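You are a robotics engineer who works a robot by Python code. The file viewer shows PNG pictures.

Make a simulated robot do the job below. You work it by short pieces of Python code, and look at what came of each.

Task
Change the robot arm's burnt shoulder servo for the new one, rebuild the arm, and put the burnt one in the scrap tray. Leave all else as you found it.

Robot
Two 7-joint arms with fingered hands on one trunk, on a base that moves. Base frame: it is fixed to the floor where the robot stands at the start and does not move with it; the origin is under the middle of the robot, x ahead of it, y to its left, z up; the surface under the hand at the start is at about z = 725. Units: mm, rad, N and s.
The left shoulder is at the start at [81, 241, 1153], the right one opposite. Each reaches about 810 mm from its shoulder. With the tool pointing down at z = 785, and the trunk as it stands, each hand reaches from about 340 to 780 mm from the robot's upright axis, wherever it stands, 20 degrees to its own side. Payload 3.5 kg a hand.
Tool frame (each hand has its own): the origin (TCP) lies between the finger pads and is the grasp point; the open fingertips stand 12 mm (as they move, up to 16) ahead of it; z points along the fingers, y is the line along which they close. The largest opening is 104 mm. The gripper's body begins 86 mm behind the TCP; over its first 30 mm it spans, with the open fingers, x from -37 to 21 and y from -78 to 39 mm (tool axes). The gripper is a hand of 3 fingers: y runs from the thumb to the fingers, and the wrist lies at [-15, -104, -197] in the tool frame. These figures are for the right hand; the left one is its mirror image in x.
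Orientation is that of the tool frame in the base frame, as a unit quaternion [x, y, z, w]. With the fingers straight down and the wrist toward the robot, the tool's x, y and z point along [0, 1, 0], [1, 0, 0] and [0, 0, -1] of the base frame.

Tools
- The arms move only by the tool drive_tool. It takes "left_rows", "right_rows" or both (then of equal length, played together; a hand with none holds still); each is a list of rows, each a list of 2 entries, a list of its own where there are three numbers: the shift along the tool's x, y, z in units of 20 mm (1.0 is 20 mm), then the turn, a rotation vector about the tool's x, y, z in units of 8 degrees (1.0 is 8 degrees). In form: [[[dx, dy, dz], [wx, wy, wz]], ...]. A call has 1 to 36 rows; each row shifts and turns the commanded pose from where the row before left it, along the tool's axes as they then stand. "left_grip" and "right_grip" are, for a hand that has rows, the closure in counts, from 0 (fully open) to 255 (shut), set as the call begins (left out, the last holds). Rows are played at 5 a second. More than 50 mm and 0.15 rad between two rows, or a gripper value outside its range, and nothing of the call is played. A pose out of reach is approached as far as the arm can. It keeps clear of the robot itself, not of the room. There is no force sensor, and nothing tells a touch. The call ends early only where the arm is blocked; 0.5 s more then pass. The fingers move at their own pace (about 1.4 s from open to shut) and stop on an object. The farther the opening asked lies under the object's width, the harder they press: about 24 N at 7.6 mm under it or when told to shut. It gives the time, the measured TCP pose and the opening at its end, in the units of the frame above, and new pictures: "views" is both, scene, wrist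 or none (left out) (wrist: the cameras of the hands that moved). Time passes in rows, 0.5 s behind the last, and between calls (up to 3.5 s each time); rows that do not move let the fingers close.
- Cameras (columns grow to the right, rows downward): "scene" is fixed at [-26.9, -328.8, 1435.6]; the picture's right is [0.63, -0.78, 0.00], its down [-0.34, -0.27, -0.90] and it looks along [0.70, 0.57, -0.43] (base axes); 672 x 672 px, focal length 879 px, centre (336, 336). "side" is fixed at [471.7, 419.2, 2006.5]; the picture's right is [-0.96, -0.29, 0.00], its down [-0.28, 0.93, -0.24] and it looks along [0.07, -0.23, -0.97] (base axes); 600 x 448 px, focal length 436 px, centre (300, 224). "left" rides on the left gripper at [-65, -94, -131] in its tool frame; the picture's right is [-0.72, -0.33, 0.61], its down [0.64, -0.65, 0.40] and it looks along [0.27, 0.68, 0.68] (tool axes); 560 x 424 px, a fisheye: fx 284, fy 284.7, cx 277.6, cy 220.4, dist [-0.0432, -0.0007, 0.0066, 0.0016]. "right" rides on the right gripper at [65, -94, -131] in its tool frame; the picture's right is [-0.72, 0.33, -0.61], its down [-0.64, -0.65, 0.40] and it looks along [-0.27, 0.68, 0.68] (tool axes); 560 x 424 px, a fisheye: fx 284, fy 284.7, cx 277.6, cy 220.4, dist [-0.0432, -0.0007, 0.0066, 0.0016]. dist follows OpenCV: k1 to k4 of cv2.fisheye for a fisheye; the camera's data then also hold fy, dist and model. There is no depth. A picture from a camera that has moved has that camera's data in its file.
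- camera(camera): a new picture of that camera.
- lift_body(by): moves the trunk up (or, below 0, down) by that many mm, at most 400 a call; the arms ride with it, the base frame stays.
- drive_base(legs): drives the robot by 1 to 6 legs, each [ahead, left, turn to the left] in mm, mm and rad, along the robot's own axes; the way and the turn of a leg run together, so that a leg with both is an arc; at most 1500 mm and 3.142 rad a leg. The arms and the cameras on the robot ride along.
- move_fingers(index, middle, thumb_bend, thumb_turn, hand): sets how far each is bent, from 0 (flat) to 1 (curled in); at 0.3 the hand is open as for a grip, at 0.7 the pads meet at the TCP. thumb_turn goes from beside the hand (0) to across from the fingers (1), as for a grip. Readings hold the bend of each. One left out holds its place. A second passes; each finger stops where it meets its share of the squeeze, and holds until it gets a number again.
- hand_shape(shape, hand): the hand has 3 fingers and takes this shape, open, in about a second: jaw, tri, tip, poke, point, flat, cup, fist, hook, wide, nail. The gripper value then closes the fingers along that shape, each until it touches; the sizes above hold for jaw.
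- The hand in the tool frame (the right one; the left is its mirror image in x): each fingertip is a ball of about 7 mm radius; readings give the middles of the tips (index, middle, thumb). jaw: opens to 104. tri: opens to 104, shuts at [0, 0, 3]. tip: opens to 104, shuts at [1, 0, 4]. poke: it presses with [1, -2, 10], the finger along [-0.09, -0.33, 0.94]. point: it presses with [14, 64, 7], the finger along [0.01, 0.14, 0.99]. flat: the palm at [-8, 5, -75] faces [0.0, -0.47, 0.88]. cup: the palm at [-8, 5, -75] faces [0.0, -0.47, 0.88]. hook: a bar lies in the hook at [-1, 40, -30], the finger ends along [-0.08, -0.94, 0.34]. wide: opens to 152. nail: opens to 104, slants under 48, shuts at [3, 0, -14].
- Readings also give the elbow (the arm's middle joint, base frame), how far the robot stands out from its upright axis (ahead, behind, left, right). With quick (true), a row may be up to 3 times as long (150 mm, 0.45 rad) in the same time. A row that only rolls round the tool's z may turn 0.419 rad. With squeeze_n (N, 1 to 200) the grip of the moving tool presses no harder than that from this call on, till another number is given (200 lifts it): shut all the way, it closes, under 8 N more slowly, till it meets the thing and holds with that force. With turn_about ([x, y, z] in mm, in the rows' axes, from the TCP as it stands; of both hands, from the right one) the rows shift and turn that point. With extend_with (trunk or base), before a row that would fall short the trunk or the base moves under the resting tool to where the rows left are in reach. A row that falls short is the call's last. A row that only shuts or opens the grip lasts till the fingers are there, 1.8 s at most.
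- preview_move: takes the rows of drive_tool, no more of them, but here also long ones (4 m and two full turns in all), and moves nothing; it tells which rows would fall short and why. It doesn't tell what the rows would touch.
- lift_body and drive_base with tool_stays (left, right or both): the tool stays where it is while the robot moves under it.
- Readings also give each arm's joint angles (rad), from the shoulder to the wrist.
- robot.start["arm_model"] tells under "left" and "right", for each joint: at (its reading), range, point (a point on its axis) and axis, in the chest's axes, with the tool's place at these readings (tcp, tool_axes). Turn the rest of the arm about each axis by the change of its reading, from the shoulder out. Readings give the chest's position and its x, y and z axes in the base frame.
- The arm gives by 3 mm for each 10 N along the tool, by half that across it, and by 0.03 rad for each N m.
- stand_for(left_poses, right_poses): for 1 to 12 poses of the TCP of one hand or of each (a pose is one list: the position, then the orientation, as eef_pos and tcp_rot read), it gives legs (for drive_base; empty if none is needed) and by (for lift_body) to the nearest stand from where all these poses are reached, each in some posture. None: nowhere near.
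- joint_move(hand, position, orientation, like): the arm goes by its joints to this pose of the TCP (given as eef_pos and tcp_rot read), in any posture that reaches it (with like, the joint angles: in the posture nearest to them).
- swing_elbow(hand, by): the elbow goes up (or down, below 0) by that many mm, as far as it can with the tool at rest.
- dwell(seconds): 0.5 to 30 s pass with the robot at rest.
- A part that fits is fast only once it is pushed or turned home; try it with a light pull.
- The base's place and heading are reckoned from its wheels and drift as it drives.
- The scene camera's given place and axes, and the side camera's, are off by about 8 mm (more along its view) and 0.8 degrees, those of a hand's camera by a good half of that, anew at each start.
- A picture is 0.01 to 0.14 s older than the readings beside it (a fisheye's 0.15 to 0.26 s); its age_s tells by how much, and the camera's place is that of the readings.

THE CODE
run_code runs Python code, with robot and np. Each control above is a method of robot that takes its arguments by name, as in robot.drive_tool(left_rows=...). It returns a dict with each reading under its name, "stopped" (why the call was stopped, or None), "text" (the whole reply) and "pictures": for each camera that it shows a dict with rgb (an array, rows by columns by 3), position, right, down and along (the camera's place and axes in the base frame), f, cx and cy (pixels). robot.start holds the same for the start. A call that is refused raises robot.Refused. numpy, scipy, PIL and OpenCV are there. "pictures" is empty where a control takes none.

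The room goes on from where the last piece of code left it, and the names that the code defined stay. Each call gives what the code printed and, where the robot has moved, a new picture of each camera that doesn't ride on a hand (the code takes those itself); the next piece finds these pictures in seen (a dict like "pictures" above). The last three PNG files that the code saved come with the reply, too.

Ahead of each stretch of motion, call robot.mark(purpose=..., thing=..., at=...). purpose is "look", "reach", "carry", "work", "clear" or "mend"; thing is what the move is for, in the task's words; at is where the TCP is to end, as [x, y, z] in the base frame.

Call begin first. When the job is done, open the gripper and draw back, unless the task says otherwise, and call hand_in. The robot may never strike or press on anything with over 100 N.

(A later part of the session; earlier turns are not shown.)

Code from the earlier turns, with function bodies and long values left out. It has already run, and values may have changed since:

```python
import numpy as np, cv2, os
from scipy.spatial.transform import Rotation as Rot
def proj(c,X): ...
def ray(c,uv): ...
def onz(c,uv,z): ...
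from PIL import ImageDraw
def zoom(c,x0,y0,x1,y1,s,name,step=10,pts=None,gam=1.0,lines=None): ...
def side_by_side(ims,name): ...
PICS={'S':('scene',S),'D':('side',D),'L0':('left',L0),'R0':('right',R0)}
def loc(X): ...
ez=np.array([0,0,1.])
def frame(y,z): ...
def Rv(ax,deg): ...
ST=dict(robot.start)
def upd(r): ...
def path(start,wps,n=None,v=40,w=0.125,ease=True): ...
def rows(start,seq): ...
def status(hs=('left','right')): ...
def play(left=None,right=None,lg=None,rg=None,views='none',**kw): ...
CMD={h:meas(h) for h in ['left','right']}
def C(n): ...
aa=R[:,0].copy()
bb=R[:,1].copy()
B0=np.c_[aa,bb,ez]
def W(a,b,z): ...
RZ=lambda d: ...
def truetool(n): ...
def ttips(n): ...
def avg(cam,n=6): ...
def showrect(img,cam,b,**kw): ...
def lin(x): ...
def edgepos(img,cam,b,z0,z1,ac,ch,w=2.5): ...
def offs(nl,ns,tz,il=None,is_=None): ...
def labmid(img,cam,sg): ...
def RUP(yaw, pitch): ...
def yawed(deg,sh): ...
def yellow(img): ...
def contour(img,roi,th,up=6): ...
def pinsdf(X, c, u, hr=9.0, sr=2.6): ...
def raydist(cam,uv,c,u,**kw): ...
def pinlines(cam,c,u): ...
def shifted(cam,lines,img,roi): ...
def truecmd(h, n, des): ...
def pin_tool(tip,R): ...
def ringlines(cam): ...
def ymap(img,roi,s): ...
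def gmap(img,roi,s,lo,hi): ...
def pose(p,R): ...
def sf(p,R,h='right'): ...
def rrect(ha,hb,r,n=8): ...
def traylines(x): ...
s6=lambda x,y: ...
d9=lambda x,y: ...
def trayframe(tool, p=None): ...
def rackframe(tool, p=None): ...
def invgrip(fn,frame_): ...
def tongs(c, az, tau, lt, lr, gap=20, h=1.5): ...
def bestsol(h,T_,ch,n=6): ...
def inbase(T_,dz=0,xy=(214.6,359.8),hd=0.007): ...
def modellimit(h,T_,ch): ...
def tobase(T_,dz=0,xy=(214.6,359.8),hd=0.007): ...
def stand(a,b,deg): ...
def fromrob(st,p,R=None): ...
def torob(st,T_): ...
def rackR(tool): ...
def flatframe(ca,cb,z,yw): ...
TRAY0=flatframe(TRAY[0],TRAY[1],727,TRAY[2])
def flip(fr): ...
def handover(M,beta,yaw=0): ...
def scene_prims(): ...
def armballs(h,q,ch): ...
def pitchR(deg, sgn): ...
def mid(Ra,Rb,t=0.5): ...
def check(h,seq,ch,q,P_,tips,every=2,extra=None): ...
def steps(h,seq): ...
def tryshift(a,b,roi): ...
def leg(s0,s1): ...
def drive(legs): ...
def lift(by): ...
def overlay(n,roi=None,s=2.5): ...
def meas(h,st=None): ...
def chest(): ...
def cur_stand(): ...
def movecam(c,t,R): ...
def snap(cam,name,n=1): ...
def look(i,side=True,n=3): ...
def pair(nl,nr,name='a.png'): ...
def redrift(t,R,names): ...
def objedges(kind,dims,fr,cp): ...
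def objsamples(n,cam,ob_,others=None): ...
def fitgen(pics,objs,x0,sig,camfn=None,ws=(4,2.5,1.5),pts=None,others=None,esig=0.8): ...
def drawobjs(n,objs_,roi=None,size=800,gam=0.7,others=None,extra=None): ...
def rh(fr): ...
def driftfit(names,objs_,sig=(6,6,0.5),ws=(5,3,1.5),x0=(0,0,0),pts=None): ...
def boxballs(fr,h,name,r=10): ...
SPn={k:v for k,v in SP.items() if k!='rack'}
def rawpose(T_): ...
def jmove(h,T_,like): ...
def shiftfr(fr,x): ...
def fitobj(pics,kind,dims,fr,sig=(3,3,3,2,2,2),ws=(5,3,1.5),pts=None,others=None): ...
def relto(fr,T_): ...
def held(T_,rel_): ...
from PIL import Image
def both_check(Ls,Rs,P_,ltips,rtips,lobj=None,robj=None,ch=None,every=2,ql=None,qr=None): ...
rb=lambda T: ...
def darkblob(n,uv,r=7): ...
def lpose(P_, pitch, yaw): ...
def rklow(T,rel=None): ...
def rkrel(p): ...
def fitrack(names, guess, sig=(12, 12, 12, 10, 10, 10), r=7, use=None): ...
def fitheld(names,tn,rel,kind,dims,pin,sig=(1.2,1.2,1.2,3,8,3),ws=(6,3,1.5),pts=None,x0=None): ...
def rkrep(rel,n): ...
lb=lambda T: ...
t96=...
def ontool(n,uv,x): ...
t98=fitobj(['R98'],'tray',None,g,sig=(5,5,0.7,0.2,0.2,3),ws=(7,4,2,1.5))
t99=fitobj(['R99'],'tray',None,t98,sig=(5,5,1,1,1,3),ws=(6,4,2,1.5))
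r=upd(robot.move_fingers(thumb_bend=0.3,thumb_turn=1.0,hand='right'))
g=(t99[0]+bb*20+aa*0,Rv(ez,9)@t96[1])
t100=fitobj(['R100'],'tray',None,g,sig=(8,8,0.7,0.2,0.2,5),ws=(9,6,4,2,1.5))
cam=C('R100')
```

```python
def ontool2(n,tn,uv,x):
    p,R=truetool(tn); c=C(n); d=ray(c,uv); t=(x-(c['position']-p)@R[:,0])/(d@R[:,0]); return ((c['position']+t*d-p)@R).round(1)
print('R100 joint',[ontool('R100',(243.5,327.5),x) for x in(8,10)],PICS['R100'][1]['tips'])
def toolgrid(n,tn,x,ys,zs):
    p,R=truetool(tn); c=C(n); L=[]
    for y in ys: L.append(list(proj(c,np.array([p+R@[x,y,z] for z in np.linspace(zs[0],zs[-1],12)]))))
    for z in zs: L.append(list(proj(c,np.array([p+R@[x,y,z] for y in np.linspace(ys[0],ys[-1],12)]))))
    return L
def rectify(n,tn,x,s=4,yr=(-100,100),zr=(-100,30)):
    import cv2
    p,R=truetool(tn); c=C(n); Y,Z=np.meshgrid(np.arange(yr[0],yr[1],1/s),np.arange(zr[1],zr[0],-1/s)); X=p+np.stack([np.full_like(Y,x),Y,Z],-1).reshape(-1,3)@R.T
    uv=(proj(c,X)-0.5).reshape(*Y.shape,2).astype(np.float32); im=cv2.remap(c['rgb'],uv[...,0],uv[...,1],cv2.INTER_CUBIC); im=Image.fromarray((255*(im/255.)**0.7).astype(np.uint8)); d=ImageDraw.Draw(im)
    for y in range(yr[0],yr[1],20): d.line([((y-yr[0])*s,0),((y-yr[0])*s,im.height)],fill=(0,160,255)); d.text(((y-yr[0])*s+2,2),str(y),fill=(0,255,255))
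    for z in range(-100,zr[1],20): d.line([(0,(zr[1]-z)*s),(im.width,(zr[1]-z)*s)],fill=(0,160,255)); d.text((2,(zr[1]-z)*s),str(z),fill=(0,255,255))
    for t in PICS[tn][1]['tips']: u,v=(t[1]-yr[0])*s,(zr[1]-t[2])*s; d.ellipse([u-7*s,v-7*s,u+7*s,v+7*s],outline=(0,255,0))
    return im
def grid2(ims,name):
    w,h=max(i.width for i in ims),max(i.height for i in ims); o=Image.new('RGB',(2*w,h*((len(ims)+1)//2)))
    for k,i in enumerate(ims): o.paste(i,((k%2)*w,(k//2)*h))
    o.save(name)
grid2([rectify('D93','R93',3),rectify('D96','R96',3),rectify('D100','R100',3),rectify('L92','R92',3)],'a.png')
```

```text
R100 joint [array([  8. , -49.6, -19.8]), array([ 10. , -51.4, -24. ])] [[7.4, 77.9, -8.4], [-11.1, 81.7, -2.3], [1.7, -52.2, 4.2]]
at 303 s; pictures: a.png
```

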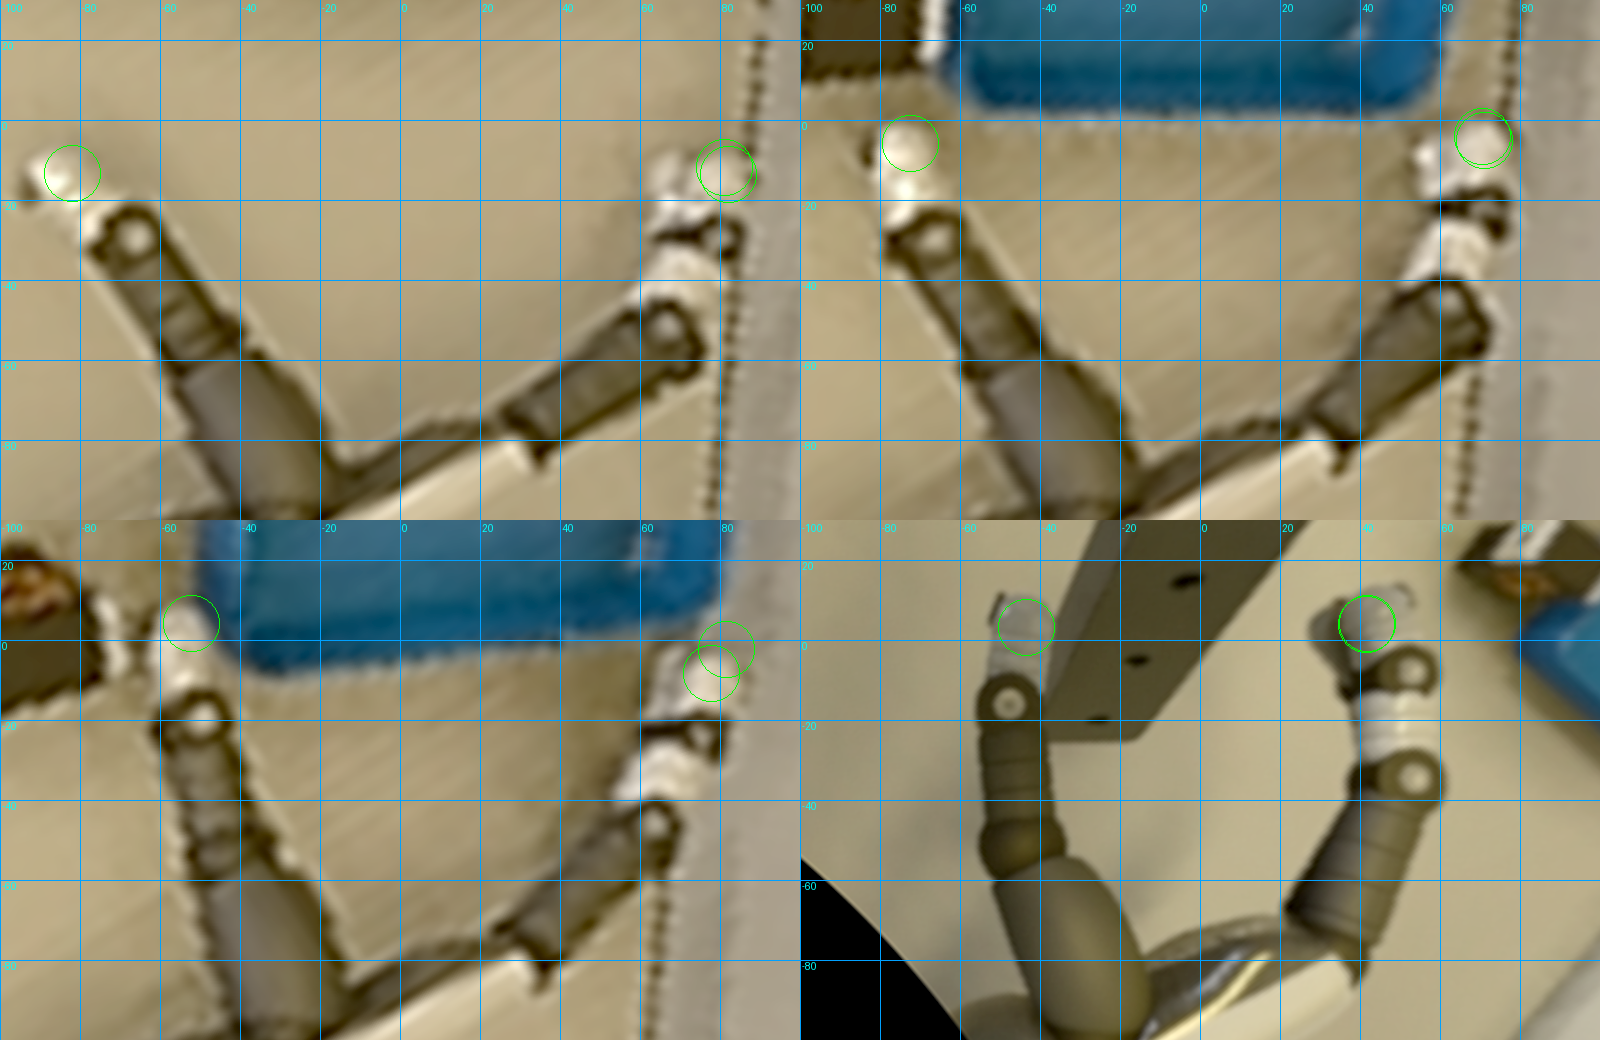

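```python
def rtray(yaw,pitch,roll=0):
    R=B0@RZ(yaw); e1,y=R[:,1],R[:,0]; return Rv(e1,roll)@frame(y,e1*np.cos(np.radians(pitch))-ez*np.sin(np.radians(pitch)))
MT=np.array(ST['right_fingertips'][1]); tipsR=ST['right_fingertips']
def attip(X,R,t=MT): return X-R@t,R
Rh=rtray(-4,52,22)
H0=attip(W(384,-122,780),Rh); H1=attip(W(384,-124,747),Rh); H2=attip(W(362,-272,747),Rh); H3=attip(W(364,-258,782),Rh)
c0=CMD['right']
S1=path(c0,[(c0[0]+ez*32-bb*10-aa*8,mid(c0[1],Rh,0.15)),attip(W(405,-150,790),mid(c0[1],Rh,0.7)),H0,H1],v=25,w=0.11)
S2_=path(H1,[H2],v=20)
print(len(S1),len(S2_),steps('right',S1))
P_={k:v for k,v in SPn.items() if k!='tray'}
check('right',S1+S2_,chest(),ST['right_joint angles'],P_,tipsR,every=1,extra=lambda T:[loc(T[0]+T[1]@np.array(t)).round().tolist() for t in tipsR])
pv=robot.preview_move(right_rows=rows(CMD['right'],S1+S2_)); print(pv['text'][:120])
```

```text
10 10 (np.float64(23.7), np.float64(0.1))
  0 [ 363. -165.  751.] [ 1.    0.41 -0.86  0.76  1.26 -0.09  0.87] e0 hand (3, 'wall', 'middle') arm (33, 'table', 'wrist') [[440.0, -178.0, 760.0], [444.0, -181.0, 741.0], [312.0, -155.0, 751.0]]
  1 [ 360. -171.  768.] [ 0.91  0.4  -0.59  0.91  0.9  -0.29  1.02] e0 hand (7, 'wall', 'middle') arm (56, 'table', 'wrist') [[437.0, -183.0, 775.0], [440.0, -187.0, 756.0], [308.0, -161.0, 769.0]]
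  2 [ 353. -171.  785.] [ 0.9   0.41 -0.52  1.03  0.77 -0.49  1.12] e0 hand (11, 'burnt', 'thumb') arm (85, 'table', 'wrist') [[431.0, -182.0, 789.0], [433.0, -187.0, 770.0], [302.0, -162.0, 789.0]]
  3 [ 345. -162.  802.] [ 0.96  0.41 -0.53  1.08  0.72 -0.67  1.18] e0 hand (23, 'burnt', 'thumb') arm (116, 'table', 'wrist') [[423.0, -170.0, 801.0], [424.0, -177.0, 782.0], [294.0, -154.0, 809.0]]
  4 [ 336. -147.  814.] [ 1.03  0.38 -0.55  1.07  0.71 -0.82  1.21] e0 hand (33, 'wall', 'index') arm (126, 'burnt', 'wrist') [[414.0, -154.0, 808.0], [413.0, -161.0, 790.0], [285.0, -139.0, 824.0]]
  5 [ 326. -132.  818.] [ 1.11  0.34 -0.59  1.01  0.72 -0.93  1.22] e0 hand (41, 'wall', 'index') arm (127, 'burnt', 'wrist') [[404.0, -138.0, 807.0], [402.0, -146.0, 789.0], [276.0, -124.0, 831.0]]
  6 [ 314. -112.  817.] [ 1.2   0.27 -0.63  0.89  0.73 -1.01  1.21] e0 hand (49, 'table', 'middle') arm (125, 'burnt', 'wrist') [[391.0, -117.0, 801.0], [388.0, -127.0, 784.0], [265.0, -104.0, 832.0]]
  7 [ 311. -107.  810.] [ 1.24  0.23 -0.65  0.79  0.76 -1.03  1.18] e0 hand (40, 'table', 'middle') arm (121, 'burnt', 'wrist') [[387.0, -111.0, 791.0], [384.0, -122.0, 775.0], [262.0, -99.0, 828.0]]
  8 [ 311. -108.  790.] [ 1.23  0.22 -0.66  0.74  0.77 -0.98  1.15] e0 hand (20, 'table', 'middle') arm (102, 'burnt', 'wrist') [[387.0, -113.0, 771.0], [384.0, -123.0, 755.0], [262.0, -101.0, 808.0]]
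  9 [ 311. -109.  782.] [ 1.23  0.21 -0.67  0.71  0.78 -0.95  1.14] e0 hand (12, 'table', 'middle') arm (95, 'burnt', 'wrist') [[387.0, -113.0, 763.0], [384.0, -124.0, 747.0], [262.0, -101.0, 800.0]]
  10 [ 310. -113.  782.] [ 1.21  0.23 -0.67  0.75  0.78 -0.96  1.15] e0 hand (12, 'table', 'middle') arm (97, 'burnt', 'wrist') [[387.0, -118.0, 763.0], [383.0, -129.0, 747.0], [261.0, -106.0, 800.0]]
  11 [ 308. -127.  782.] [ 1.17  0.28 -0.68  0.84  0.79 -0.99  1.17] e0 hand (12, 'table', 'middle') arm (102, 'burnt', 'wrist') [[385.0, -132.0, 763.0], [381.0, -142.0, 747.0], [259.0, -120.0, 800.0]]
  12 [ 306. -146.  782.] [ 1.13  0.35 -0.67  0.95  0.8  -1.02  1.2 ] e0 hand (12, 'table', 'middle') arm (112, 'burnt', 'wrist') [[382.0, -150.0, 763.0], [378.0, -161.0, 747.0], [257.0, -138.0, 800.0]]
  13 [ 303. -164.  782.] [ 1.09  0.41 -0.66  1.04  0.81 -1.04  1.21] e0 hand (12, 'table', 'middle') arm (122, 'burnt', 'wrist') [[379.0, -169.0, 763.0], [376.0, -179.0, 747.0], [254.0, -157.0, 800.0]]
  14 [ 300. -183.  782.] [ 1.05  0.46 -0.66  1.12  0.83 -1.05  1.22] e0 hand (12, 'table', 'middle') arm (134, 'burnt', 'wrist') [[376.0, -187.0, 763.0], [373.0, -198.0, 747.0], [251.0, -175.0, 800.0]]
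  15 [ 297. -201.  782.] [ 1.01  0.52 -0.64  1.19  0.85 -1.06  1.23] e0 hand (12, 'table', 'middle') arm (137, 'table', 'wrist') [[374.0, -206.0, 763.0], [370.0, -216.0, 747.0], [248.0, -194.0, 800.0]]
  16 [ 295. -220.  782.] [ 0.97  0.57 -0.63  1.25  0.88 -1.07  1.23] e0 hand (12, 'table', 'middle') arm (137, 'table', 'wrist') [[371.0, -224.0, 763.0], [367.0, -235.0, 747.0], [246.0, -212.0, 800.0]]
  17 [ 292. -238.  782.] [ 0.94  0.62 -0.62  1.3   0.91 -1.07  1.23] e0 hand (12, 'table', 'middle') arm (137, 'table', 'wrist') [[368.0, -243.0, 763.0], [365.0, -253.0, 747.0], [243.0, -231.0, 800.0]]
  18 [ 290. -252.  782.] [ 0.91  0.66 -0.61  1.34  0.93 -1.06  1.22] e0 hand (12, 'table', 'middle') arm (137, 'table', 'wrist') [[366.0, -257.0, 763.0], [363.0, -267.0, 747.0], [241.0, -245.0, 800.0]]
  19 [ 289. -257.  782.] [ 0.9   0.68 -0.61  1.35  0.94 -1.06  1.22] e0 hand (12, 'table', 'middle') arm (137, 'table', 'wrist') [[365.0, -261.0, 763.0], [362.0, -272.0, 747.0], [240.0, -249.0, 800.0]]
every row is in reach
right fingertips at the last pose, as now bent (base frame): [[858.0, -221.0, 763.0], [852.0, -230
at 303 s; pictures: scene, side
```

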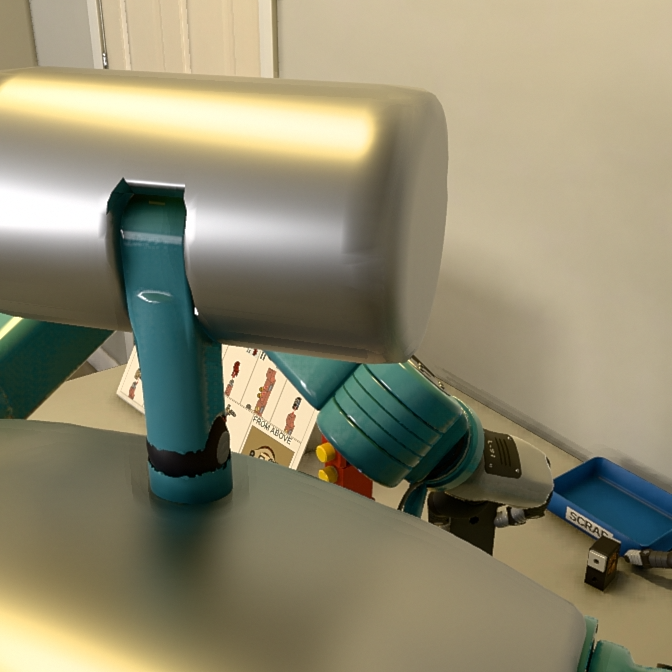

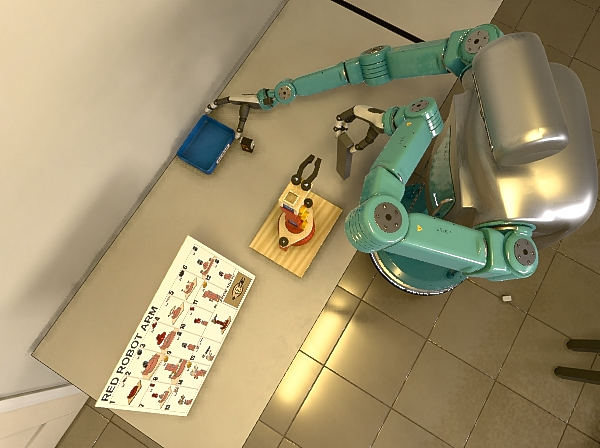

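```python
S1=path(c0,[(c0[0]+ez*42-bb*12-aa*3,mid(c0[1],Rh,0.15)),attip(W(408,-150,797),mid(c0[1],Rh,0.7)),H0,H1],v=25,w=0.11)
robot.mark(purpose='mend',thing='scrap tray: draw it away from the wall to get a grip on it',at=list(map(float,H2[0])))
r=play(right=S1); look(101)
t101=fitobj(['R101'],'tray',None,t100,sig=(5,5,2,0.3,0.3,2),ws=(6,4,2,1.5)); print(((ttips('R101')-t101[0])@t101[1]).round(1),loc(t101[0]))
side_by_side([drawobjs('R101',[('tray',None,t101)],roi=(130,100,450,424),size=900),zoom(C('D101'),165,85,275,185,6.5,None,step=10,gam=0.8)],'a.png')
```

```text
t 305.3 stopped None
right loc [ 309.78 -107.88  783.7 ] err(loc) [-1.24  0.83  1.44] rot err deg [ 0.26 -0.05 -0.02] w 113.3 tips [[7.7, 75.1, -4.9], [-11.1, 81.7, -2.3], [0.3, -53.2, 3.7]] q [1.215, 0.22, -0.667, 0.745, 0.768, -0.963, 1.152] el [  45. -429.  975.]
fit [-1.92 -2.14  0.86 -0.15 -0.02 -0.85] sd [0.22 0.32 0.35 0.23 0.25 0.21] n 96 med 0.20
[[ -28.     1.7   35.6]
 [ -41.2    1.6   20.5]
 [ -17.6 -121.2   72.9]] [380.1  -81.92 726.96]
at 305 s; pictures: scene, side, a.png
```

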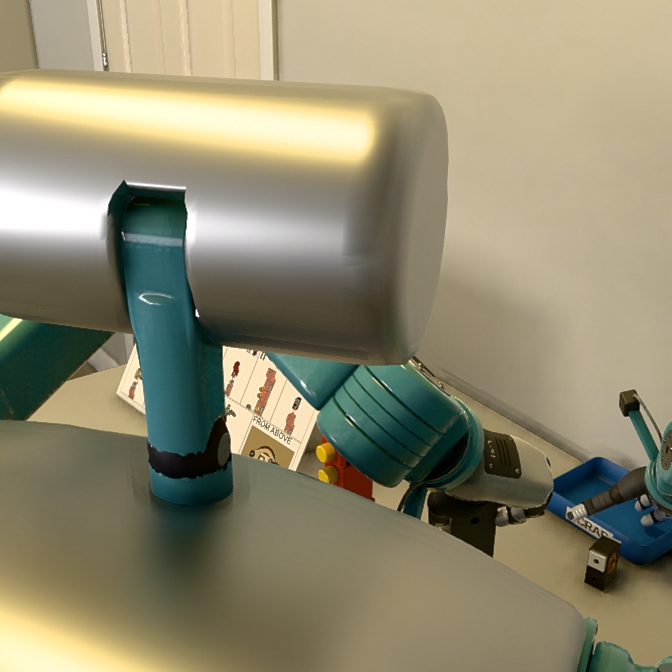

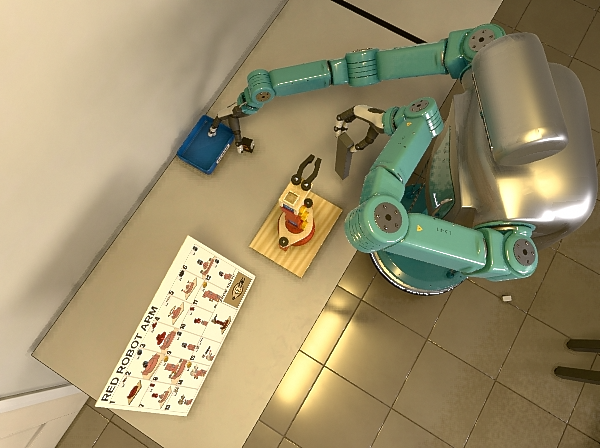

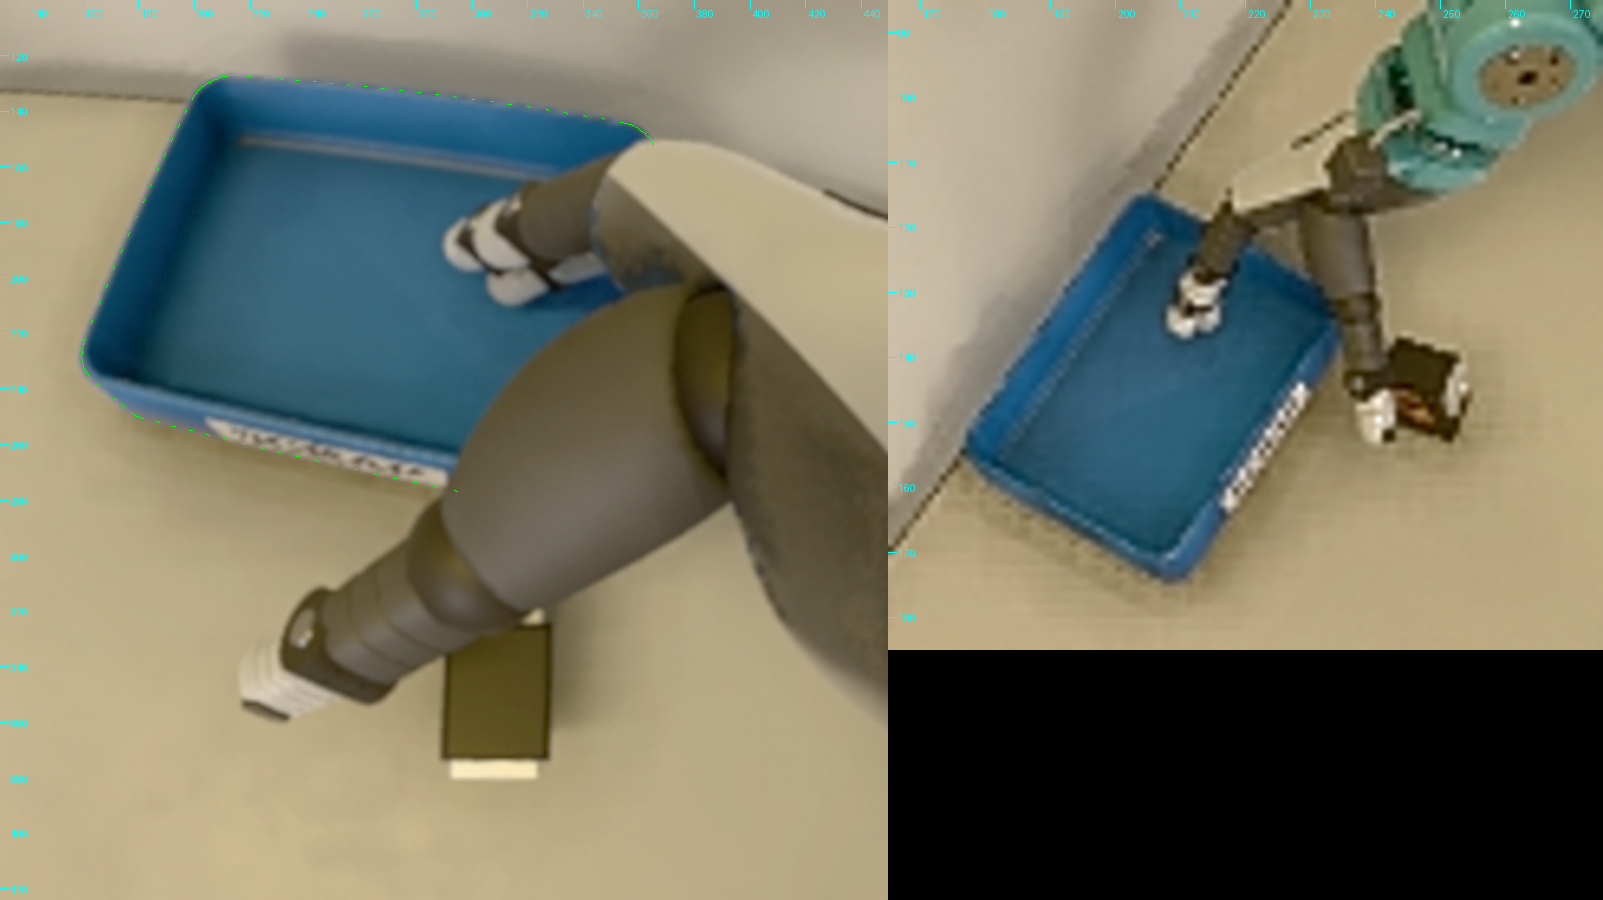

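```python
H1b=attip(W(381,-140,744),Rh); H2=attip(W(360,-272,744),Rh); H3=attip(W(361,-262,785),Rh)
Rg=rtray(-5,26); PG=(W(350,-345,765),Rg)
S2_=path(CMD['right'],[H1b,H2],v=18)+path(H2,[H3,(W(325,-320,800),mid(Rh,Rg,0.6)),PG],v=28,w=0.11)
print(len(S2_),steps('right',S2_))
check('right',S2_,chest(),ST['right_joint angles'],P_,tipsR,every=2,extra=lambda T:[loc(T[0]+T[1]@np.array(t)).round().tolist() for t in tipsR])
pv=robot.preview_move(right_rows=rows(CMD['right'],S2_)); print(pv['text'][:120])
if pv['text'].startswith('every row'):
    r=play(right=S2_); r=upd(robot.hand_shape(shape='wide',hand='right')); status(['right']); look(102)
    g=flatframe(370,-212,727,-4)
    side_by_side([drawobjs('R102',[('tray',None,g)],roi=(80,140,400,424),size=900),zoom(C('D102'),195,50,305,160,6.5,None,step=10,gam=0.8)],'a.png')
```

```text
20 (np.float64(33.8), np.float64(0.109))
  1 [ 308. -125.  779.] [ 1.17  0.28 -0.68  0.84  0.78 -0.99  1.17] e0 hand (9, 'table', 'middle') arm (99, 'burnt', 'wrist') [[384.0, -130.0, 760.0], [381.0, -140.0, 744.0], [259.0, -117.0, 797.0]]
  3 [ 302. -157.  779.] [ 1.09  0.39 -0.67  1.02  0.8  -1.03  1.21] e0 hand (9, 'table', 'middle') arm (116, 'burnt', 'wrist') [[379.0, -162.0, 760.0], [375.0, -173.0, 744.0], [253.0, -150.0, 797.0]]
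  5 [ 297. -190.  779.] [ 1.02  0.49 -0.65  1.16  0.84 -1.05  1.23] e0 hand (9, 'table', 'middle') arm (134, 'table', 'wrist') [[373.0, -195.0, 760.0], [370.0, -206.0, 744.0], [248.0, -183.0, 797.0]]
  7 [ 292. -223.  779.] [ 0.96  0.59 -0.63  1.28  0.88 -1.06  1.24] e0 hand (9, 'table', 'middle') arm (134, 'table', 'wrist') [[368.0, -228.0, 760.0], [365.0, -239.0, 744.0], [243.0, -216.0, 797.0]]
  9 [ 288. -253.  779.] [ 0.9   0.67 -0.61  1.35  0.92 -1.06  1.23] e0 hand (9, 'table', 'middle') arm (134, 'table', 'wrist') [[364.0, -257.0, 760.0], [361.0, -268.0, 744.0], [239.0, -245.0, 797.0]]
  11 [ 287. -253.  789.] [ 0.91  0.69 -0.61  1.38  0.93 -1.08  1.25] e0 hand (18, 'table', 'middle') arm (144, 'table', 'wrist') [[363.0, -258.0, 770.0], [359.0, -269.0, 753.0], [238.0, -246.0, 806.0]]
  13 [ 291. -250.  820.] [ 0.93  0.71 -0.6   1.45  0.93 -1.08  1.29] e0 hand (51, 'table', 'middle') arm (154, 'wall', 'wrist') [[367.0, -254.0, 803.0], [365.0, -264.0, 786.0], [241.0, -243.0, 836.0]]
  15 [ 315. -302.  807.] [ 0.72  0.83 -0.49  1.46  1.03 -0.75  1.16] e0 hand (48, 'table', 'middle') arm (132, 'table', 'wrist') [[393.0, -308.0, 802.0], [393.0, -315.0, 783.0], [264.0, -295.0, 817.0]]
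  17 [ 338. -336.  784.] [ 0.59  0.83 -0.43  1.31  1.35 -0.4   0.77] e0 hand (28, 'wall', 'middle') arm (79, 'table', 'wrist') [[416.0, -345.0, 789.0], [419.0, -349.0, 770.0], [287.0, -328.0, 787.0]]
  19 [ 350. -345.  765.] [ 0.54  0.69 -0.26  1.16  1.69 -0.38  0.24] e0 hand (16, 'wall', 'middle') arm (44, 'table', 'wrist') [[427.0, -356.0, 775.0], [431.0, -359.0, 756.0], [298.0, -336.0, 765.0]]
every row is in reach
right fingertips at the last pose, as now bent (base frame): [[891.0, -324.0, 774.0], [895.0, -332
t 309.8 stopped None
right loc [ 349.23 -345.78  763.8 ] err(loc) [-0.77 -0.78 -1.2 ] rot err deg [ 0.17 -0.12  0.17] w 113.1 tips [[7.7, 75.1, -4.9], [-10.9, 81.6, -0.3], [0.3, -53.2, 3.7]] q [0.532, 0.654, -0.206, 1.148, 1.665, -0.417, 0.222] el [ -30. -618.  895.]
right loc [ 349.08 -345.61  763.9 ] err(loc) [-0.92 -0.61 -1.1 ] rot err deg [ 0.17 -0.12  0.17] w 148.4 tips [[6.2, 80.9, -12.9], [-11.1, 83.2, -13.1], [-0.8, -82.9, -13.1]] q [0.532, 0.656, -0.208, 1.15, 1.662, -0.417, 0.225] el [ -30. -618.  895.]
at 311 s; pictures: scene, side, a.png
```

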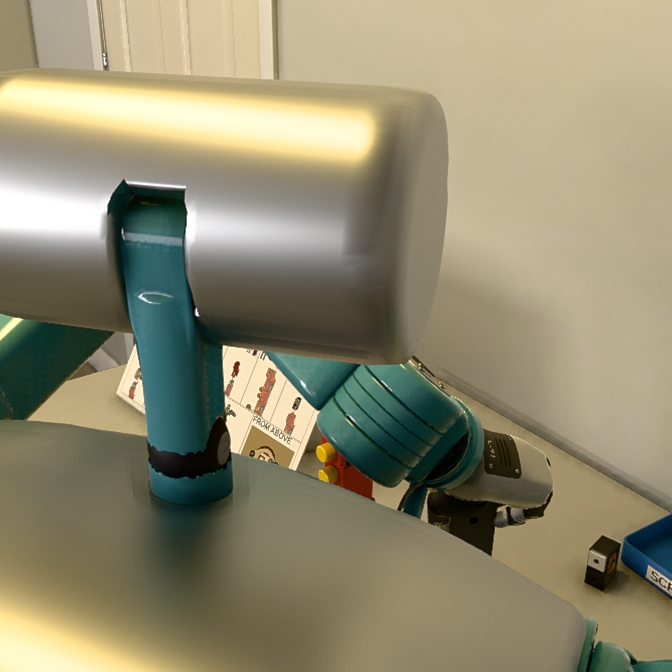

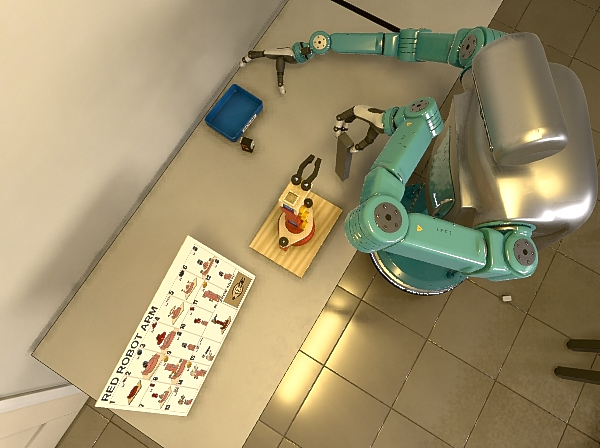

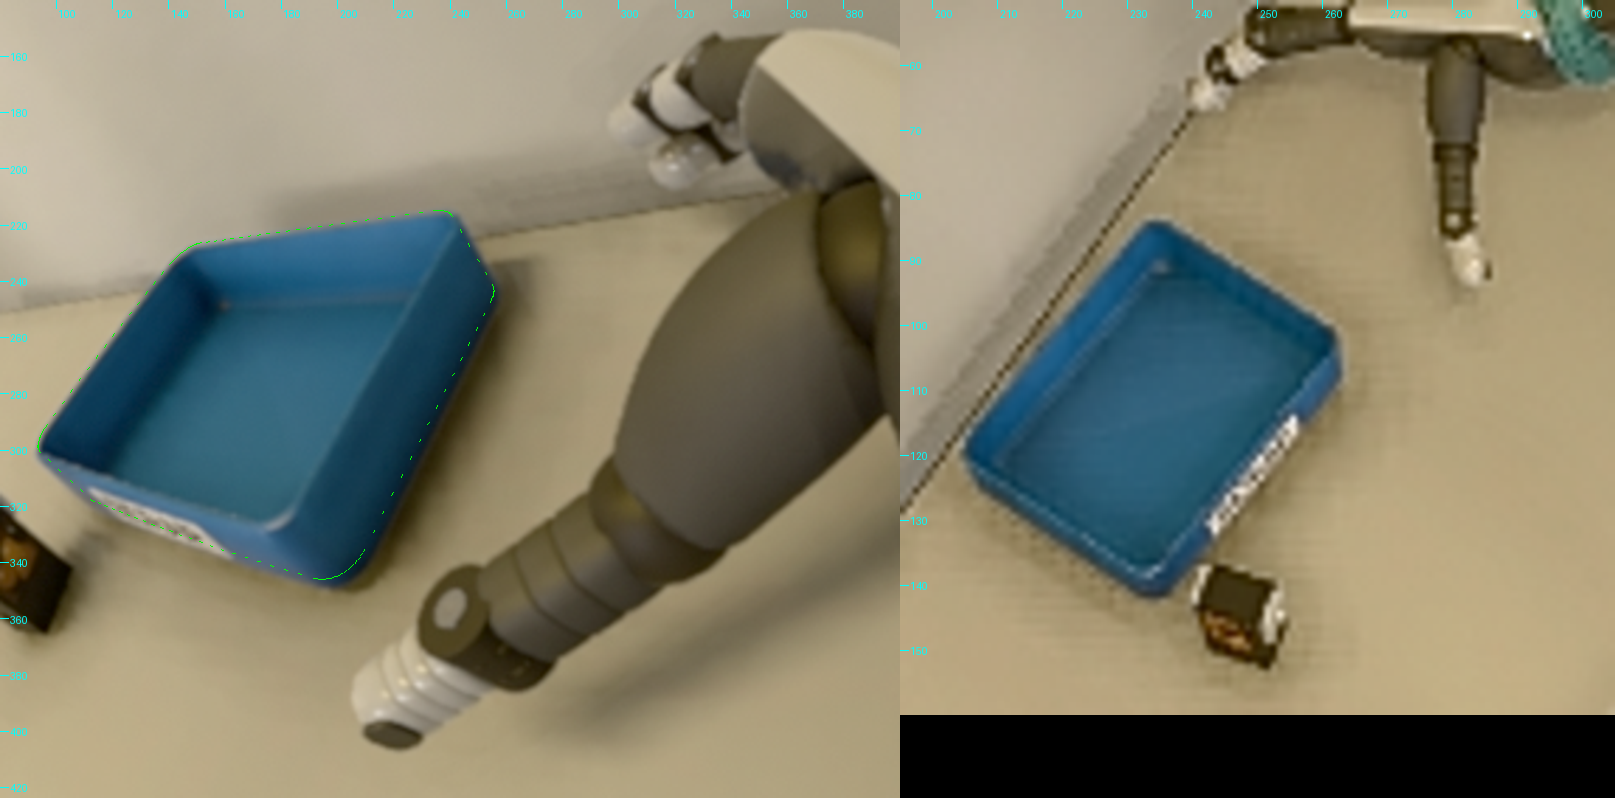

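```python
t102=fitobj(['R102'],'tray',None,g,sig=(5,5,1.5,0.3,0.3,3),ws=(6,4,2,1.5)); print(loc(t102[0]),np.degrees(Rot.from_matrix(t102[1]@TRAY0[1].T).as_rotvec()).round(1))
GT=truecmd('right','R102',invgrip(trayframe,t102)); GT=(GT[0]-t102[1][:,1]*1.0,GT[1])
PG=(GT[0]-t102[1][:,0]*28,GT[1])
robot.mark(purpose='mend',thing='scrap tray, borrowed as the second tong for the fallen camera cube',at=list(map(float,GT[0])))
r=play(right=path(CMD['right'],[PG],n=5),rg=24); look(103)
t103=fitobj(['R103'],'tray',None,t102,sig=(5,5,1.5,0.3,0.3,2),ws=(6,4,2,1.5)); print(((ttips('R103')-t103[0])@t103[1]).round(1),loc(t103[0]),(t103[1].T@truetool('R103')[1]).round(3))
side_by_side([drawobjs('R103',[('tray',None,t103)],roi=(80,140,400,424),size=800),rectify('D103','R103',3)],'a.png')
```

```text
fit [-3.06 -3.64  0.39 -0.01 -0.18  0.39] sd [0.21 0.32 0.23 0.12 0.14 0.16] n 137 med 0.09
[ 366.94 -215.64  727.39] [-0.1 -0.2  3.6]
t 312.3 stopped None
right loc [ 361.21 -298.56  746.2 ] err(loc) [-0.02  1.17 -1.02] rot err deg [0.09 0.22 0.21] w 138.4 tips [[5.4, 74.8, -7.0], [-10.6, 76.5, -7.5], [-0.5, -74.8, -7.8]] q [0.672, 0.525, -0.234, 0.958, 1.665, -0.442, 0.091] el [ -12. -571.  892.]
fit [-0.54  0.19 -0.13 -0.11  0.    0.04] sd [0.17 0.24 0.19 0.13 0.15 0.17] n 120 med 0.16
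[[-87.6  74.5  26.1]
 [-95.1  76.1  12. ]
 [-91.1 -75.1  22. ]] [ 366.41 -215.44  727.26] [[ 0.44  0.    0.9 ]
 [ 0.    1.   -0.  ]
 [ 0.9  -0.01 -0.44]]
at 312 s; pictures: scene, side, a.png
```

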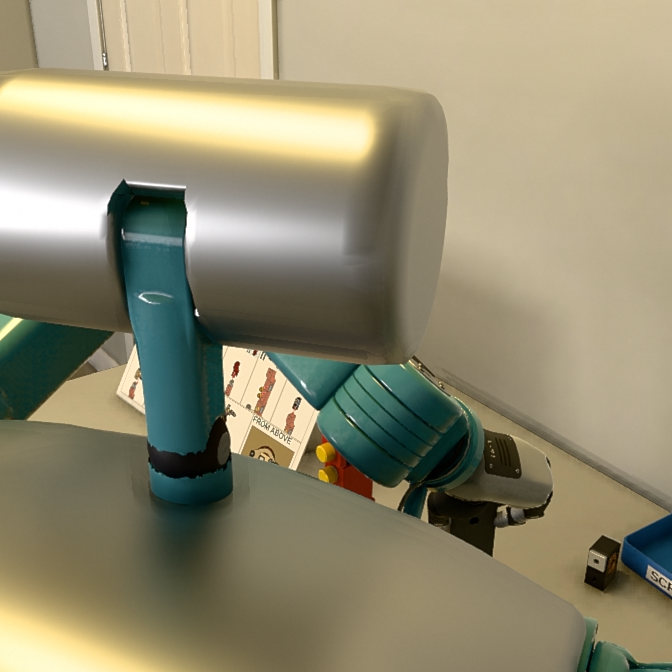

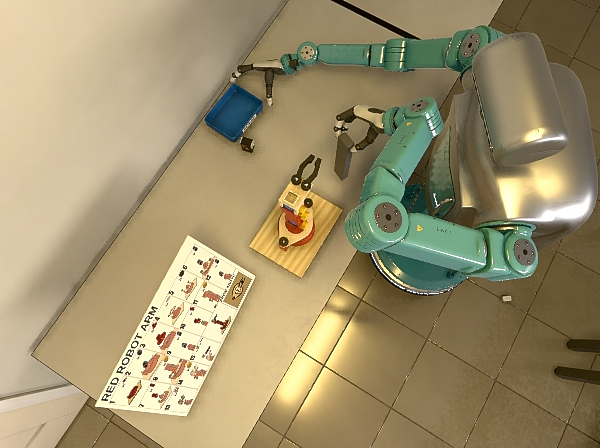

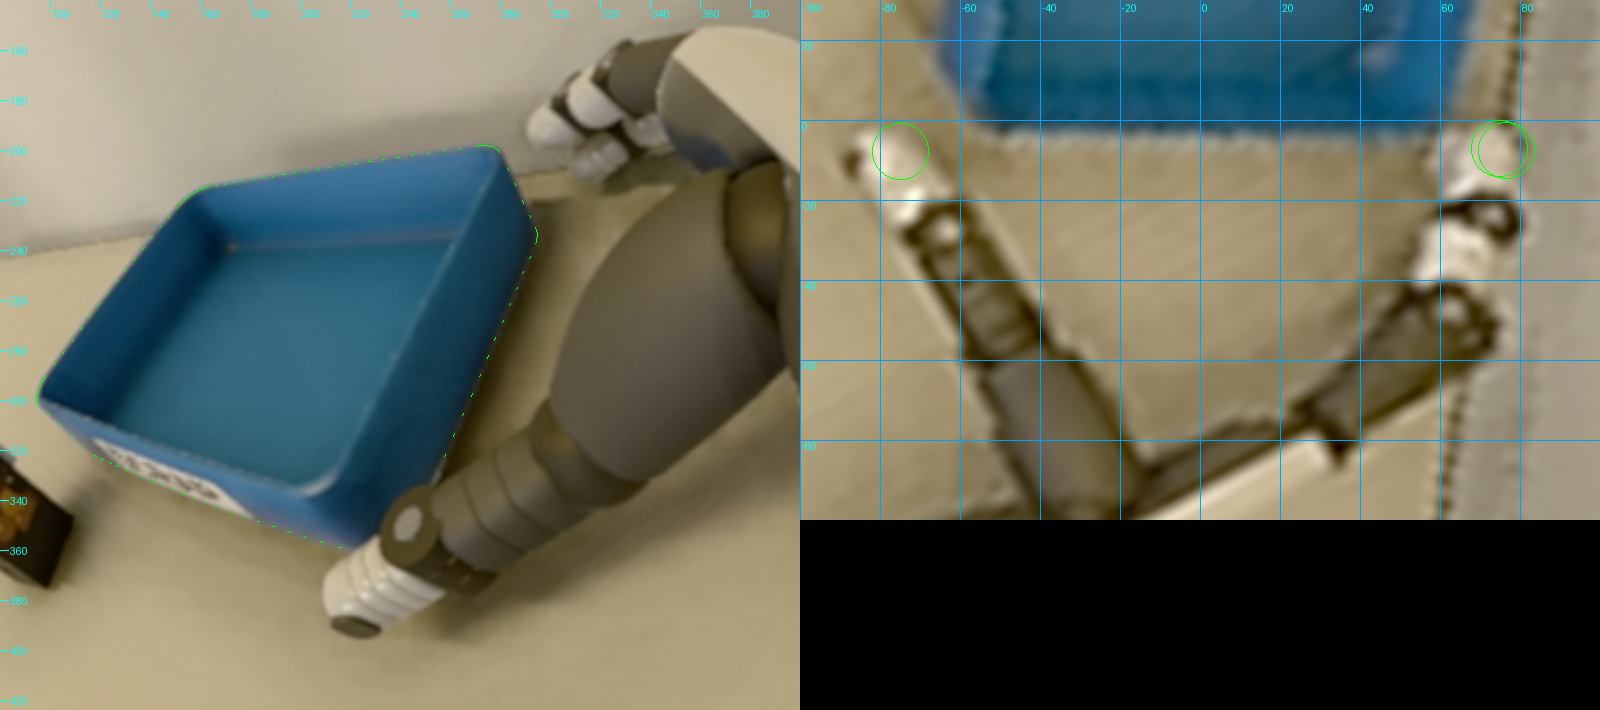

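```python
GT=(CMD['right'][0]+t103[1]@np.array([27,-2.0,-0.5]),CMD['right'][1])
r=play(right=path(CMD['right'],[GT],n=6)); look(104)
t104=fitobj(['R104'],'tray',None,t103,sig=(5,5,1.5,0.3,0.3,2),ws=(6,4,2,1.5)); print(((ttips('R104')-t104[0])@t104[1]).round(1),loc(t104[0]),(t104[1].T@truetool('R104')[1]).round(3))
side_by_side([drawobjs('R104',[('tray',None,t104)],roi=(80,140,400,424),size=800),rectify('D104','R104',3)],'a.png')
```

```text
t 313.8 stopped None
right loc [ 360.31 -272.41  745.4 ] err(loc) [-0.61  0.26 -1.26] rot err deg [0.09 0.22 0.21] w 137.3 tips [[6.2, 75.7, -8.3], [-10.6, 76.5, -7.5], [0.4, -75.7, -8.4]] q [0.71, 0.489, -0.276, 0.941, 1.607, -0.403, 0.145] el [  -9. -555.  892.]
fit [ 1.58  1.81  0.32  0.1   0.01 -0.37] sd [0.18 0.21 0.22 0.16 0.15 0.21] n 101 med 0.13
[[-63.1  72.6  27.2]
 [-69.8  73.4  11.8]
 [-66.7 -78.8  22.7]] [ 367.99 -213.63  727.58] [[ 0.44  0.01  0.9 ]
 [ 0.    1.   -0.01]
 [ 0.9  -0.   -0.44]]
at 314 s; pictures: scene, side, a.png
```

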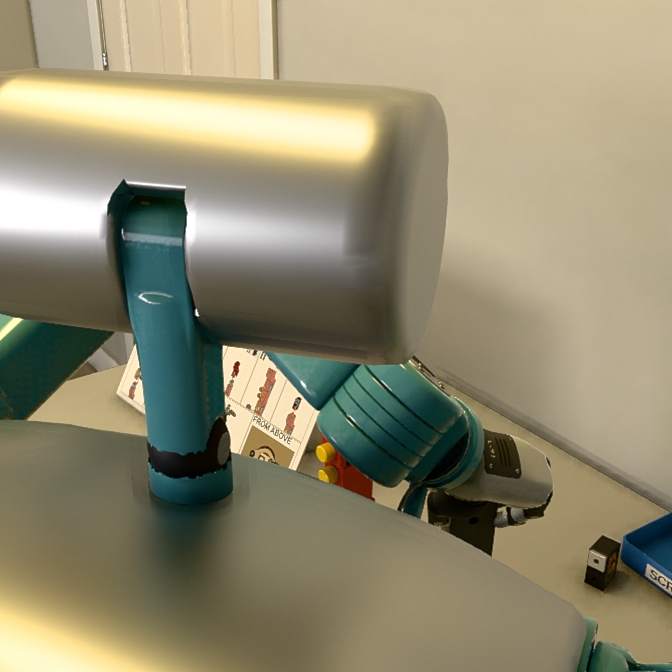

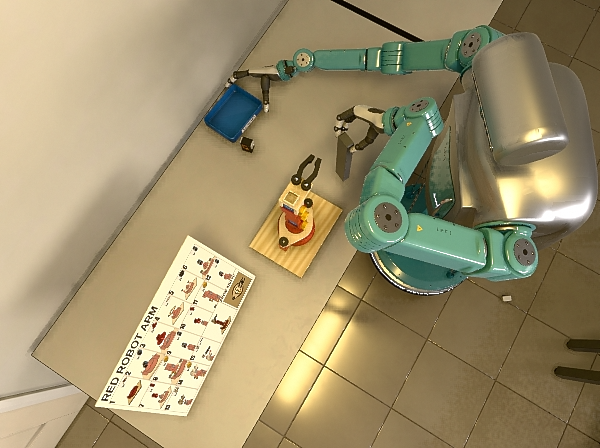

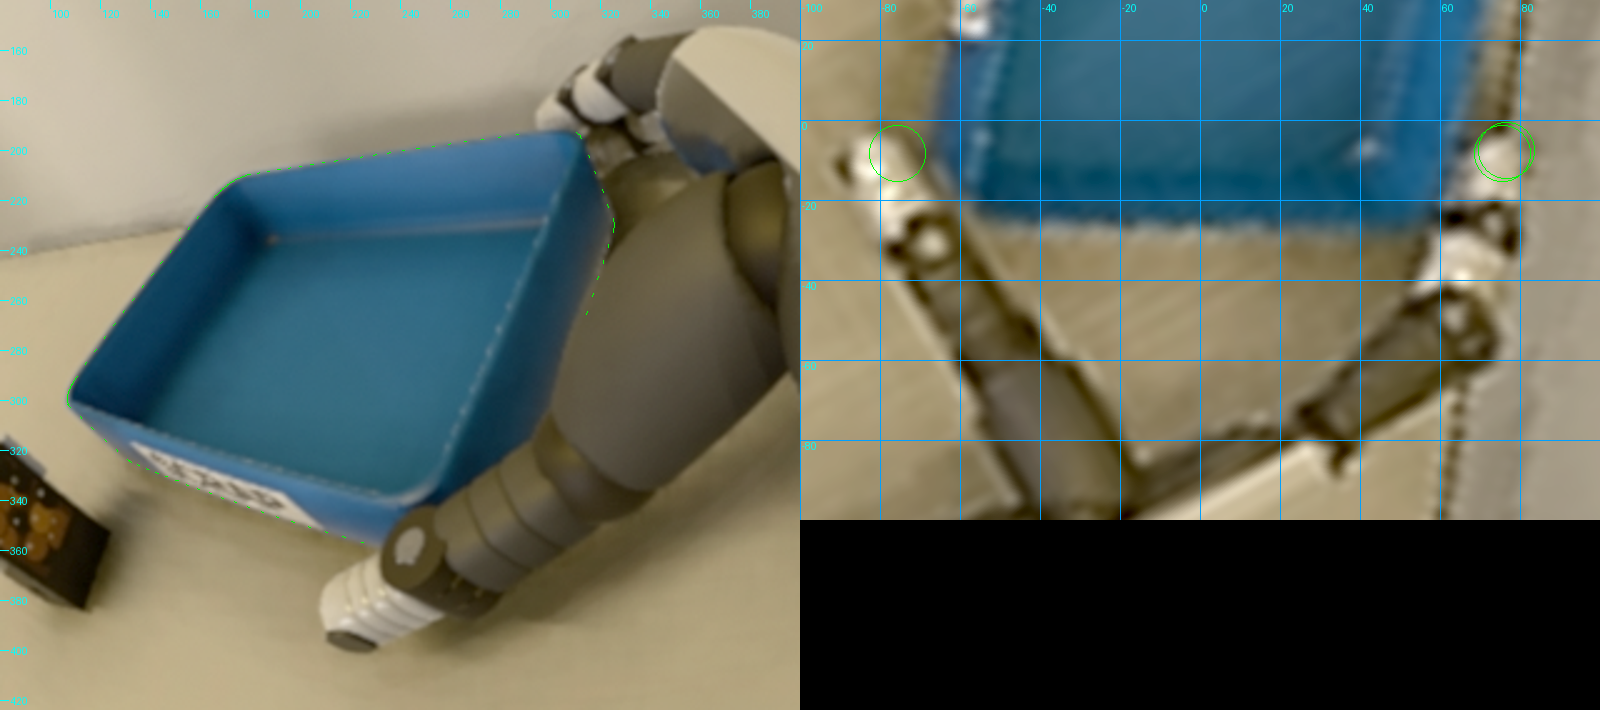

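```python
r=play(right=[CMD['right']]*4,rg=78,squeeze_n=10); look(105); print(ST['right_bend'])
t105=fitobj(['R105'],'tray',None,t104,sig=(5,5,1.5,1,1,2),ws=(6,4,2,1.5)); print(((ttips('R105')-t105[0])@t105[1]).round(1),loc(t105[0]),(t105[1].T@truetool('R105')[1]).round(3))
side_by_side([drawobjs('R105',[('tray',None,t105)],roi=(80,140,400,424),size=800),rectify('D105','R105',3)],'a.png')
```

```text
t 315.6 stopped None
right loc [ 360.16 -272.24  745.6 ] err(loc) [-0.76  0.42 -1.06] rot err deg [ 0.1  -0.13  0.01] w 120.8 tips [[6.0, 68.0, -2.4], [-10.9, 64.8, 0.4], [1.9, -65.9, -2.8]] q [0.707, 0.487, -0.272, 0.944, 1.611, -0.4, 0.136] el [  -9. -555.  891.]
[0.25, 0.27, 0.05, 0.98]
fit [-0.09  5.97  0.5   0.41  0.84 -2.37] sd [0.21 0.32 0.26 0.2  0.19 0.24] n 91 med 0.22
[[-61.3  67.5  26.5]
 [-66.5  64.8  10.1]
 [-70.  -66.1  20.8]] [ 367.89 -207.66  728.08] [[ 0.44  0.05  0.9 ]
 [-0.04  1.   -0.04]
 [ 0.9   0.02 -0.45]]
at 316 s; pictures: scene, side, a.png
```

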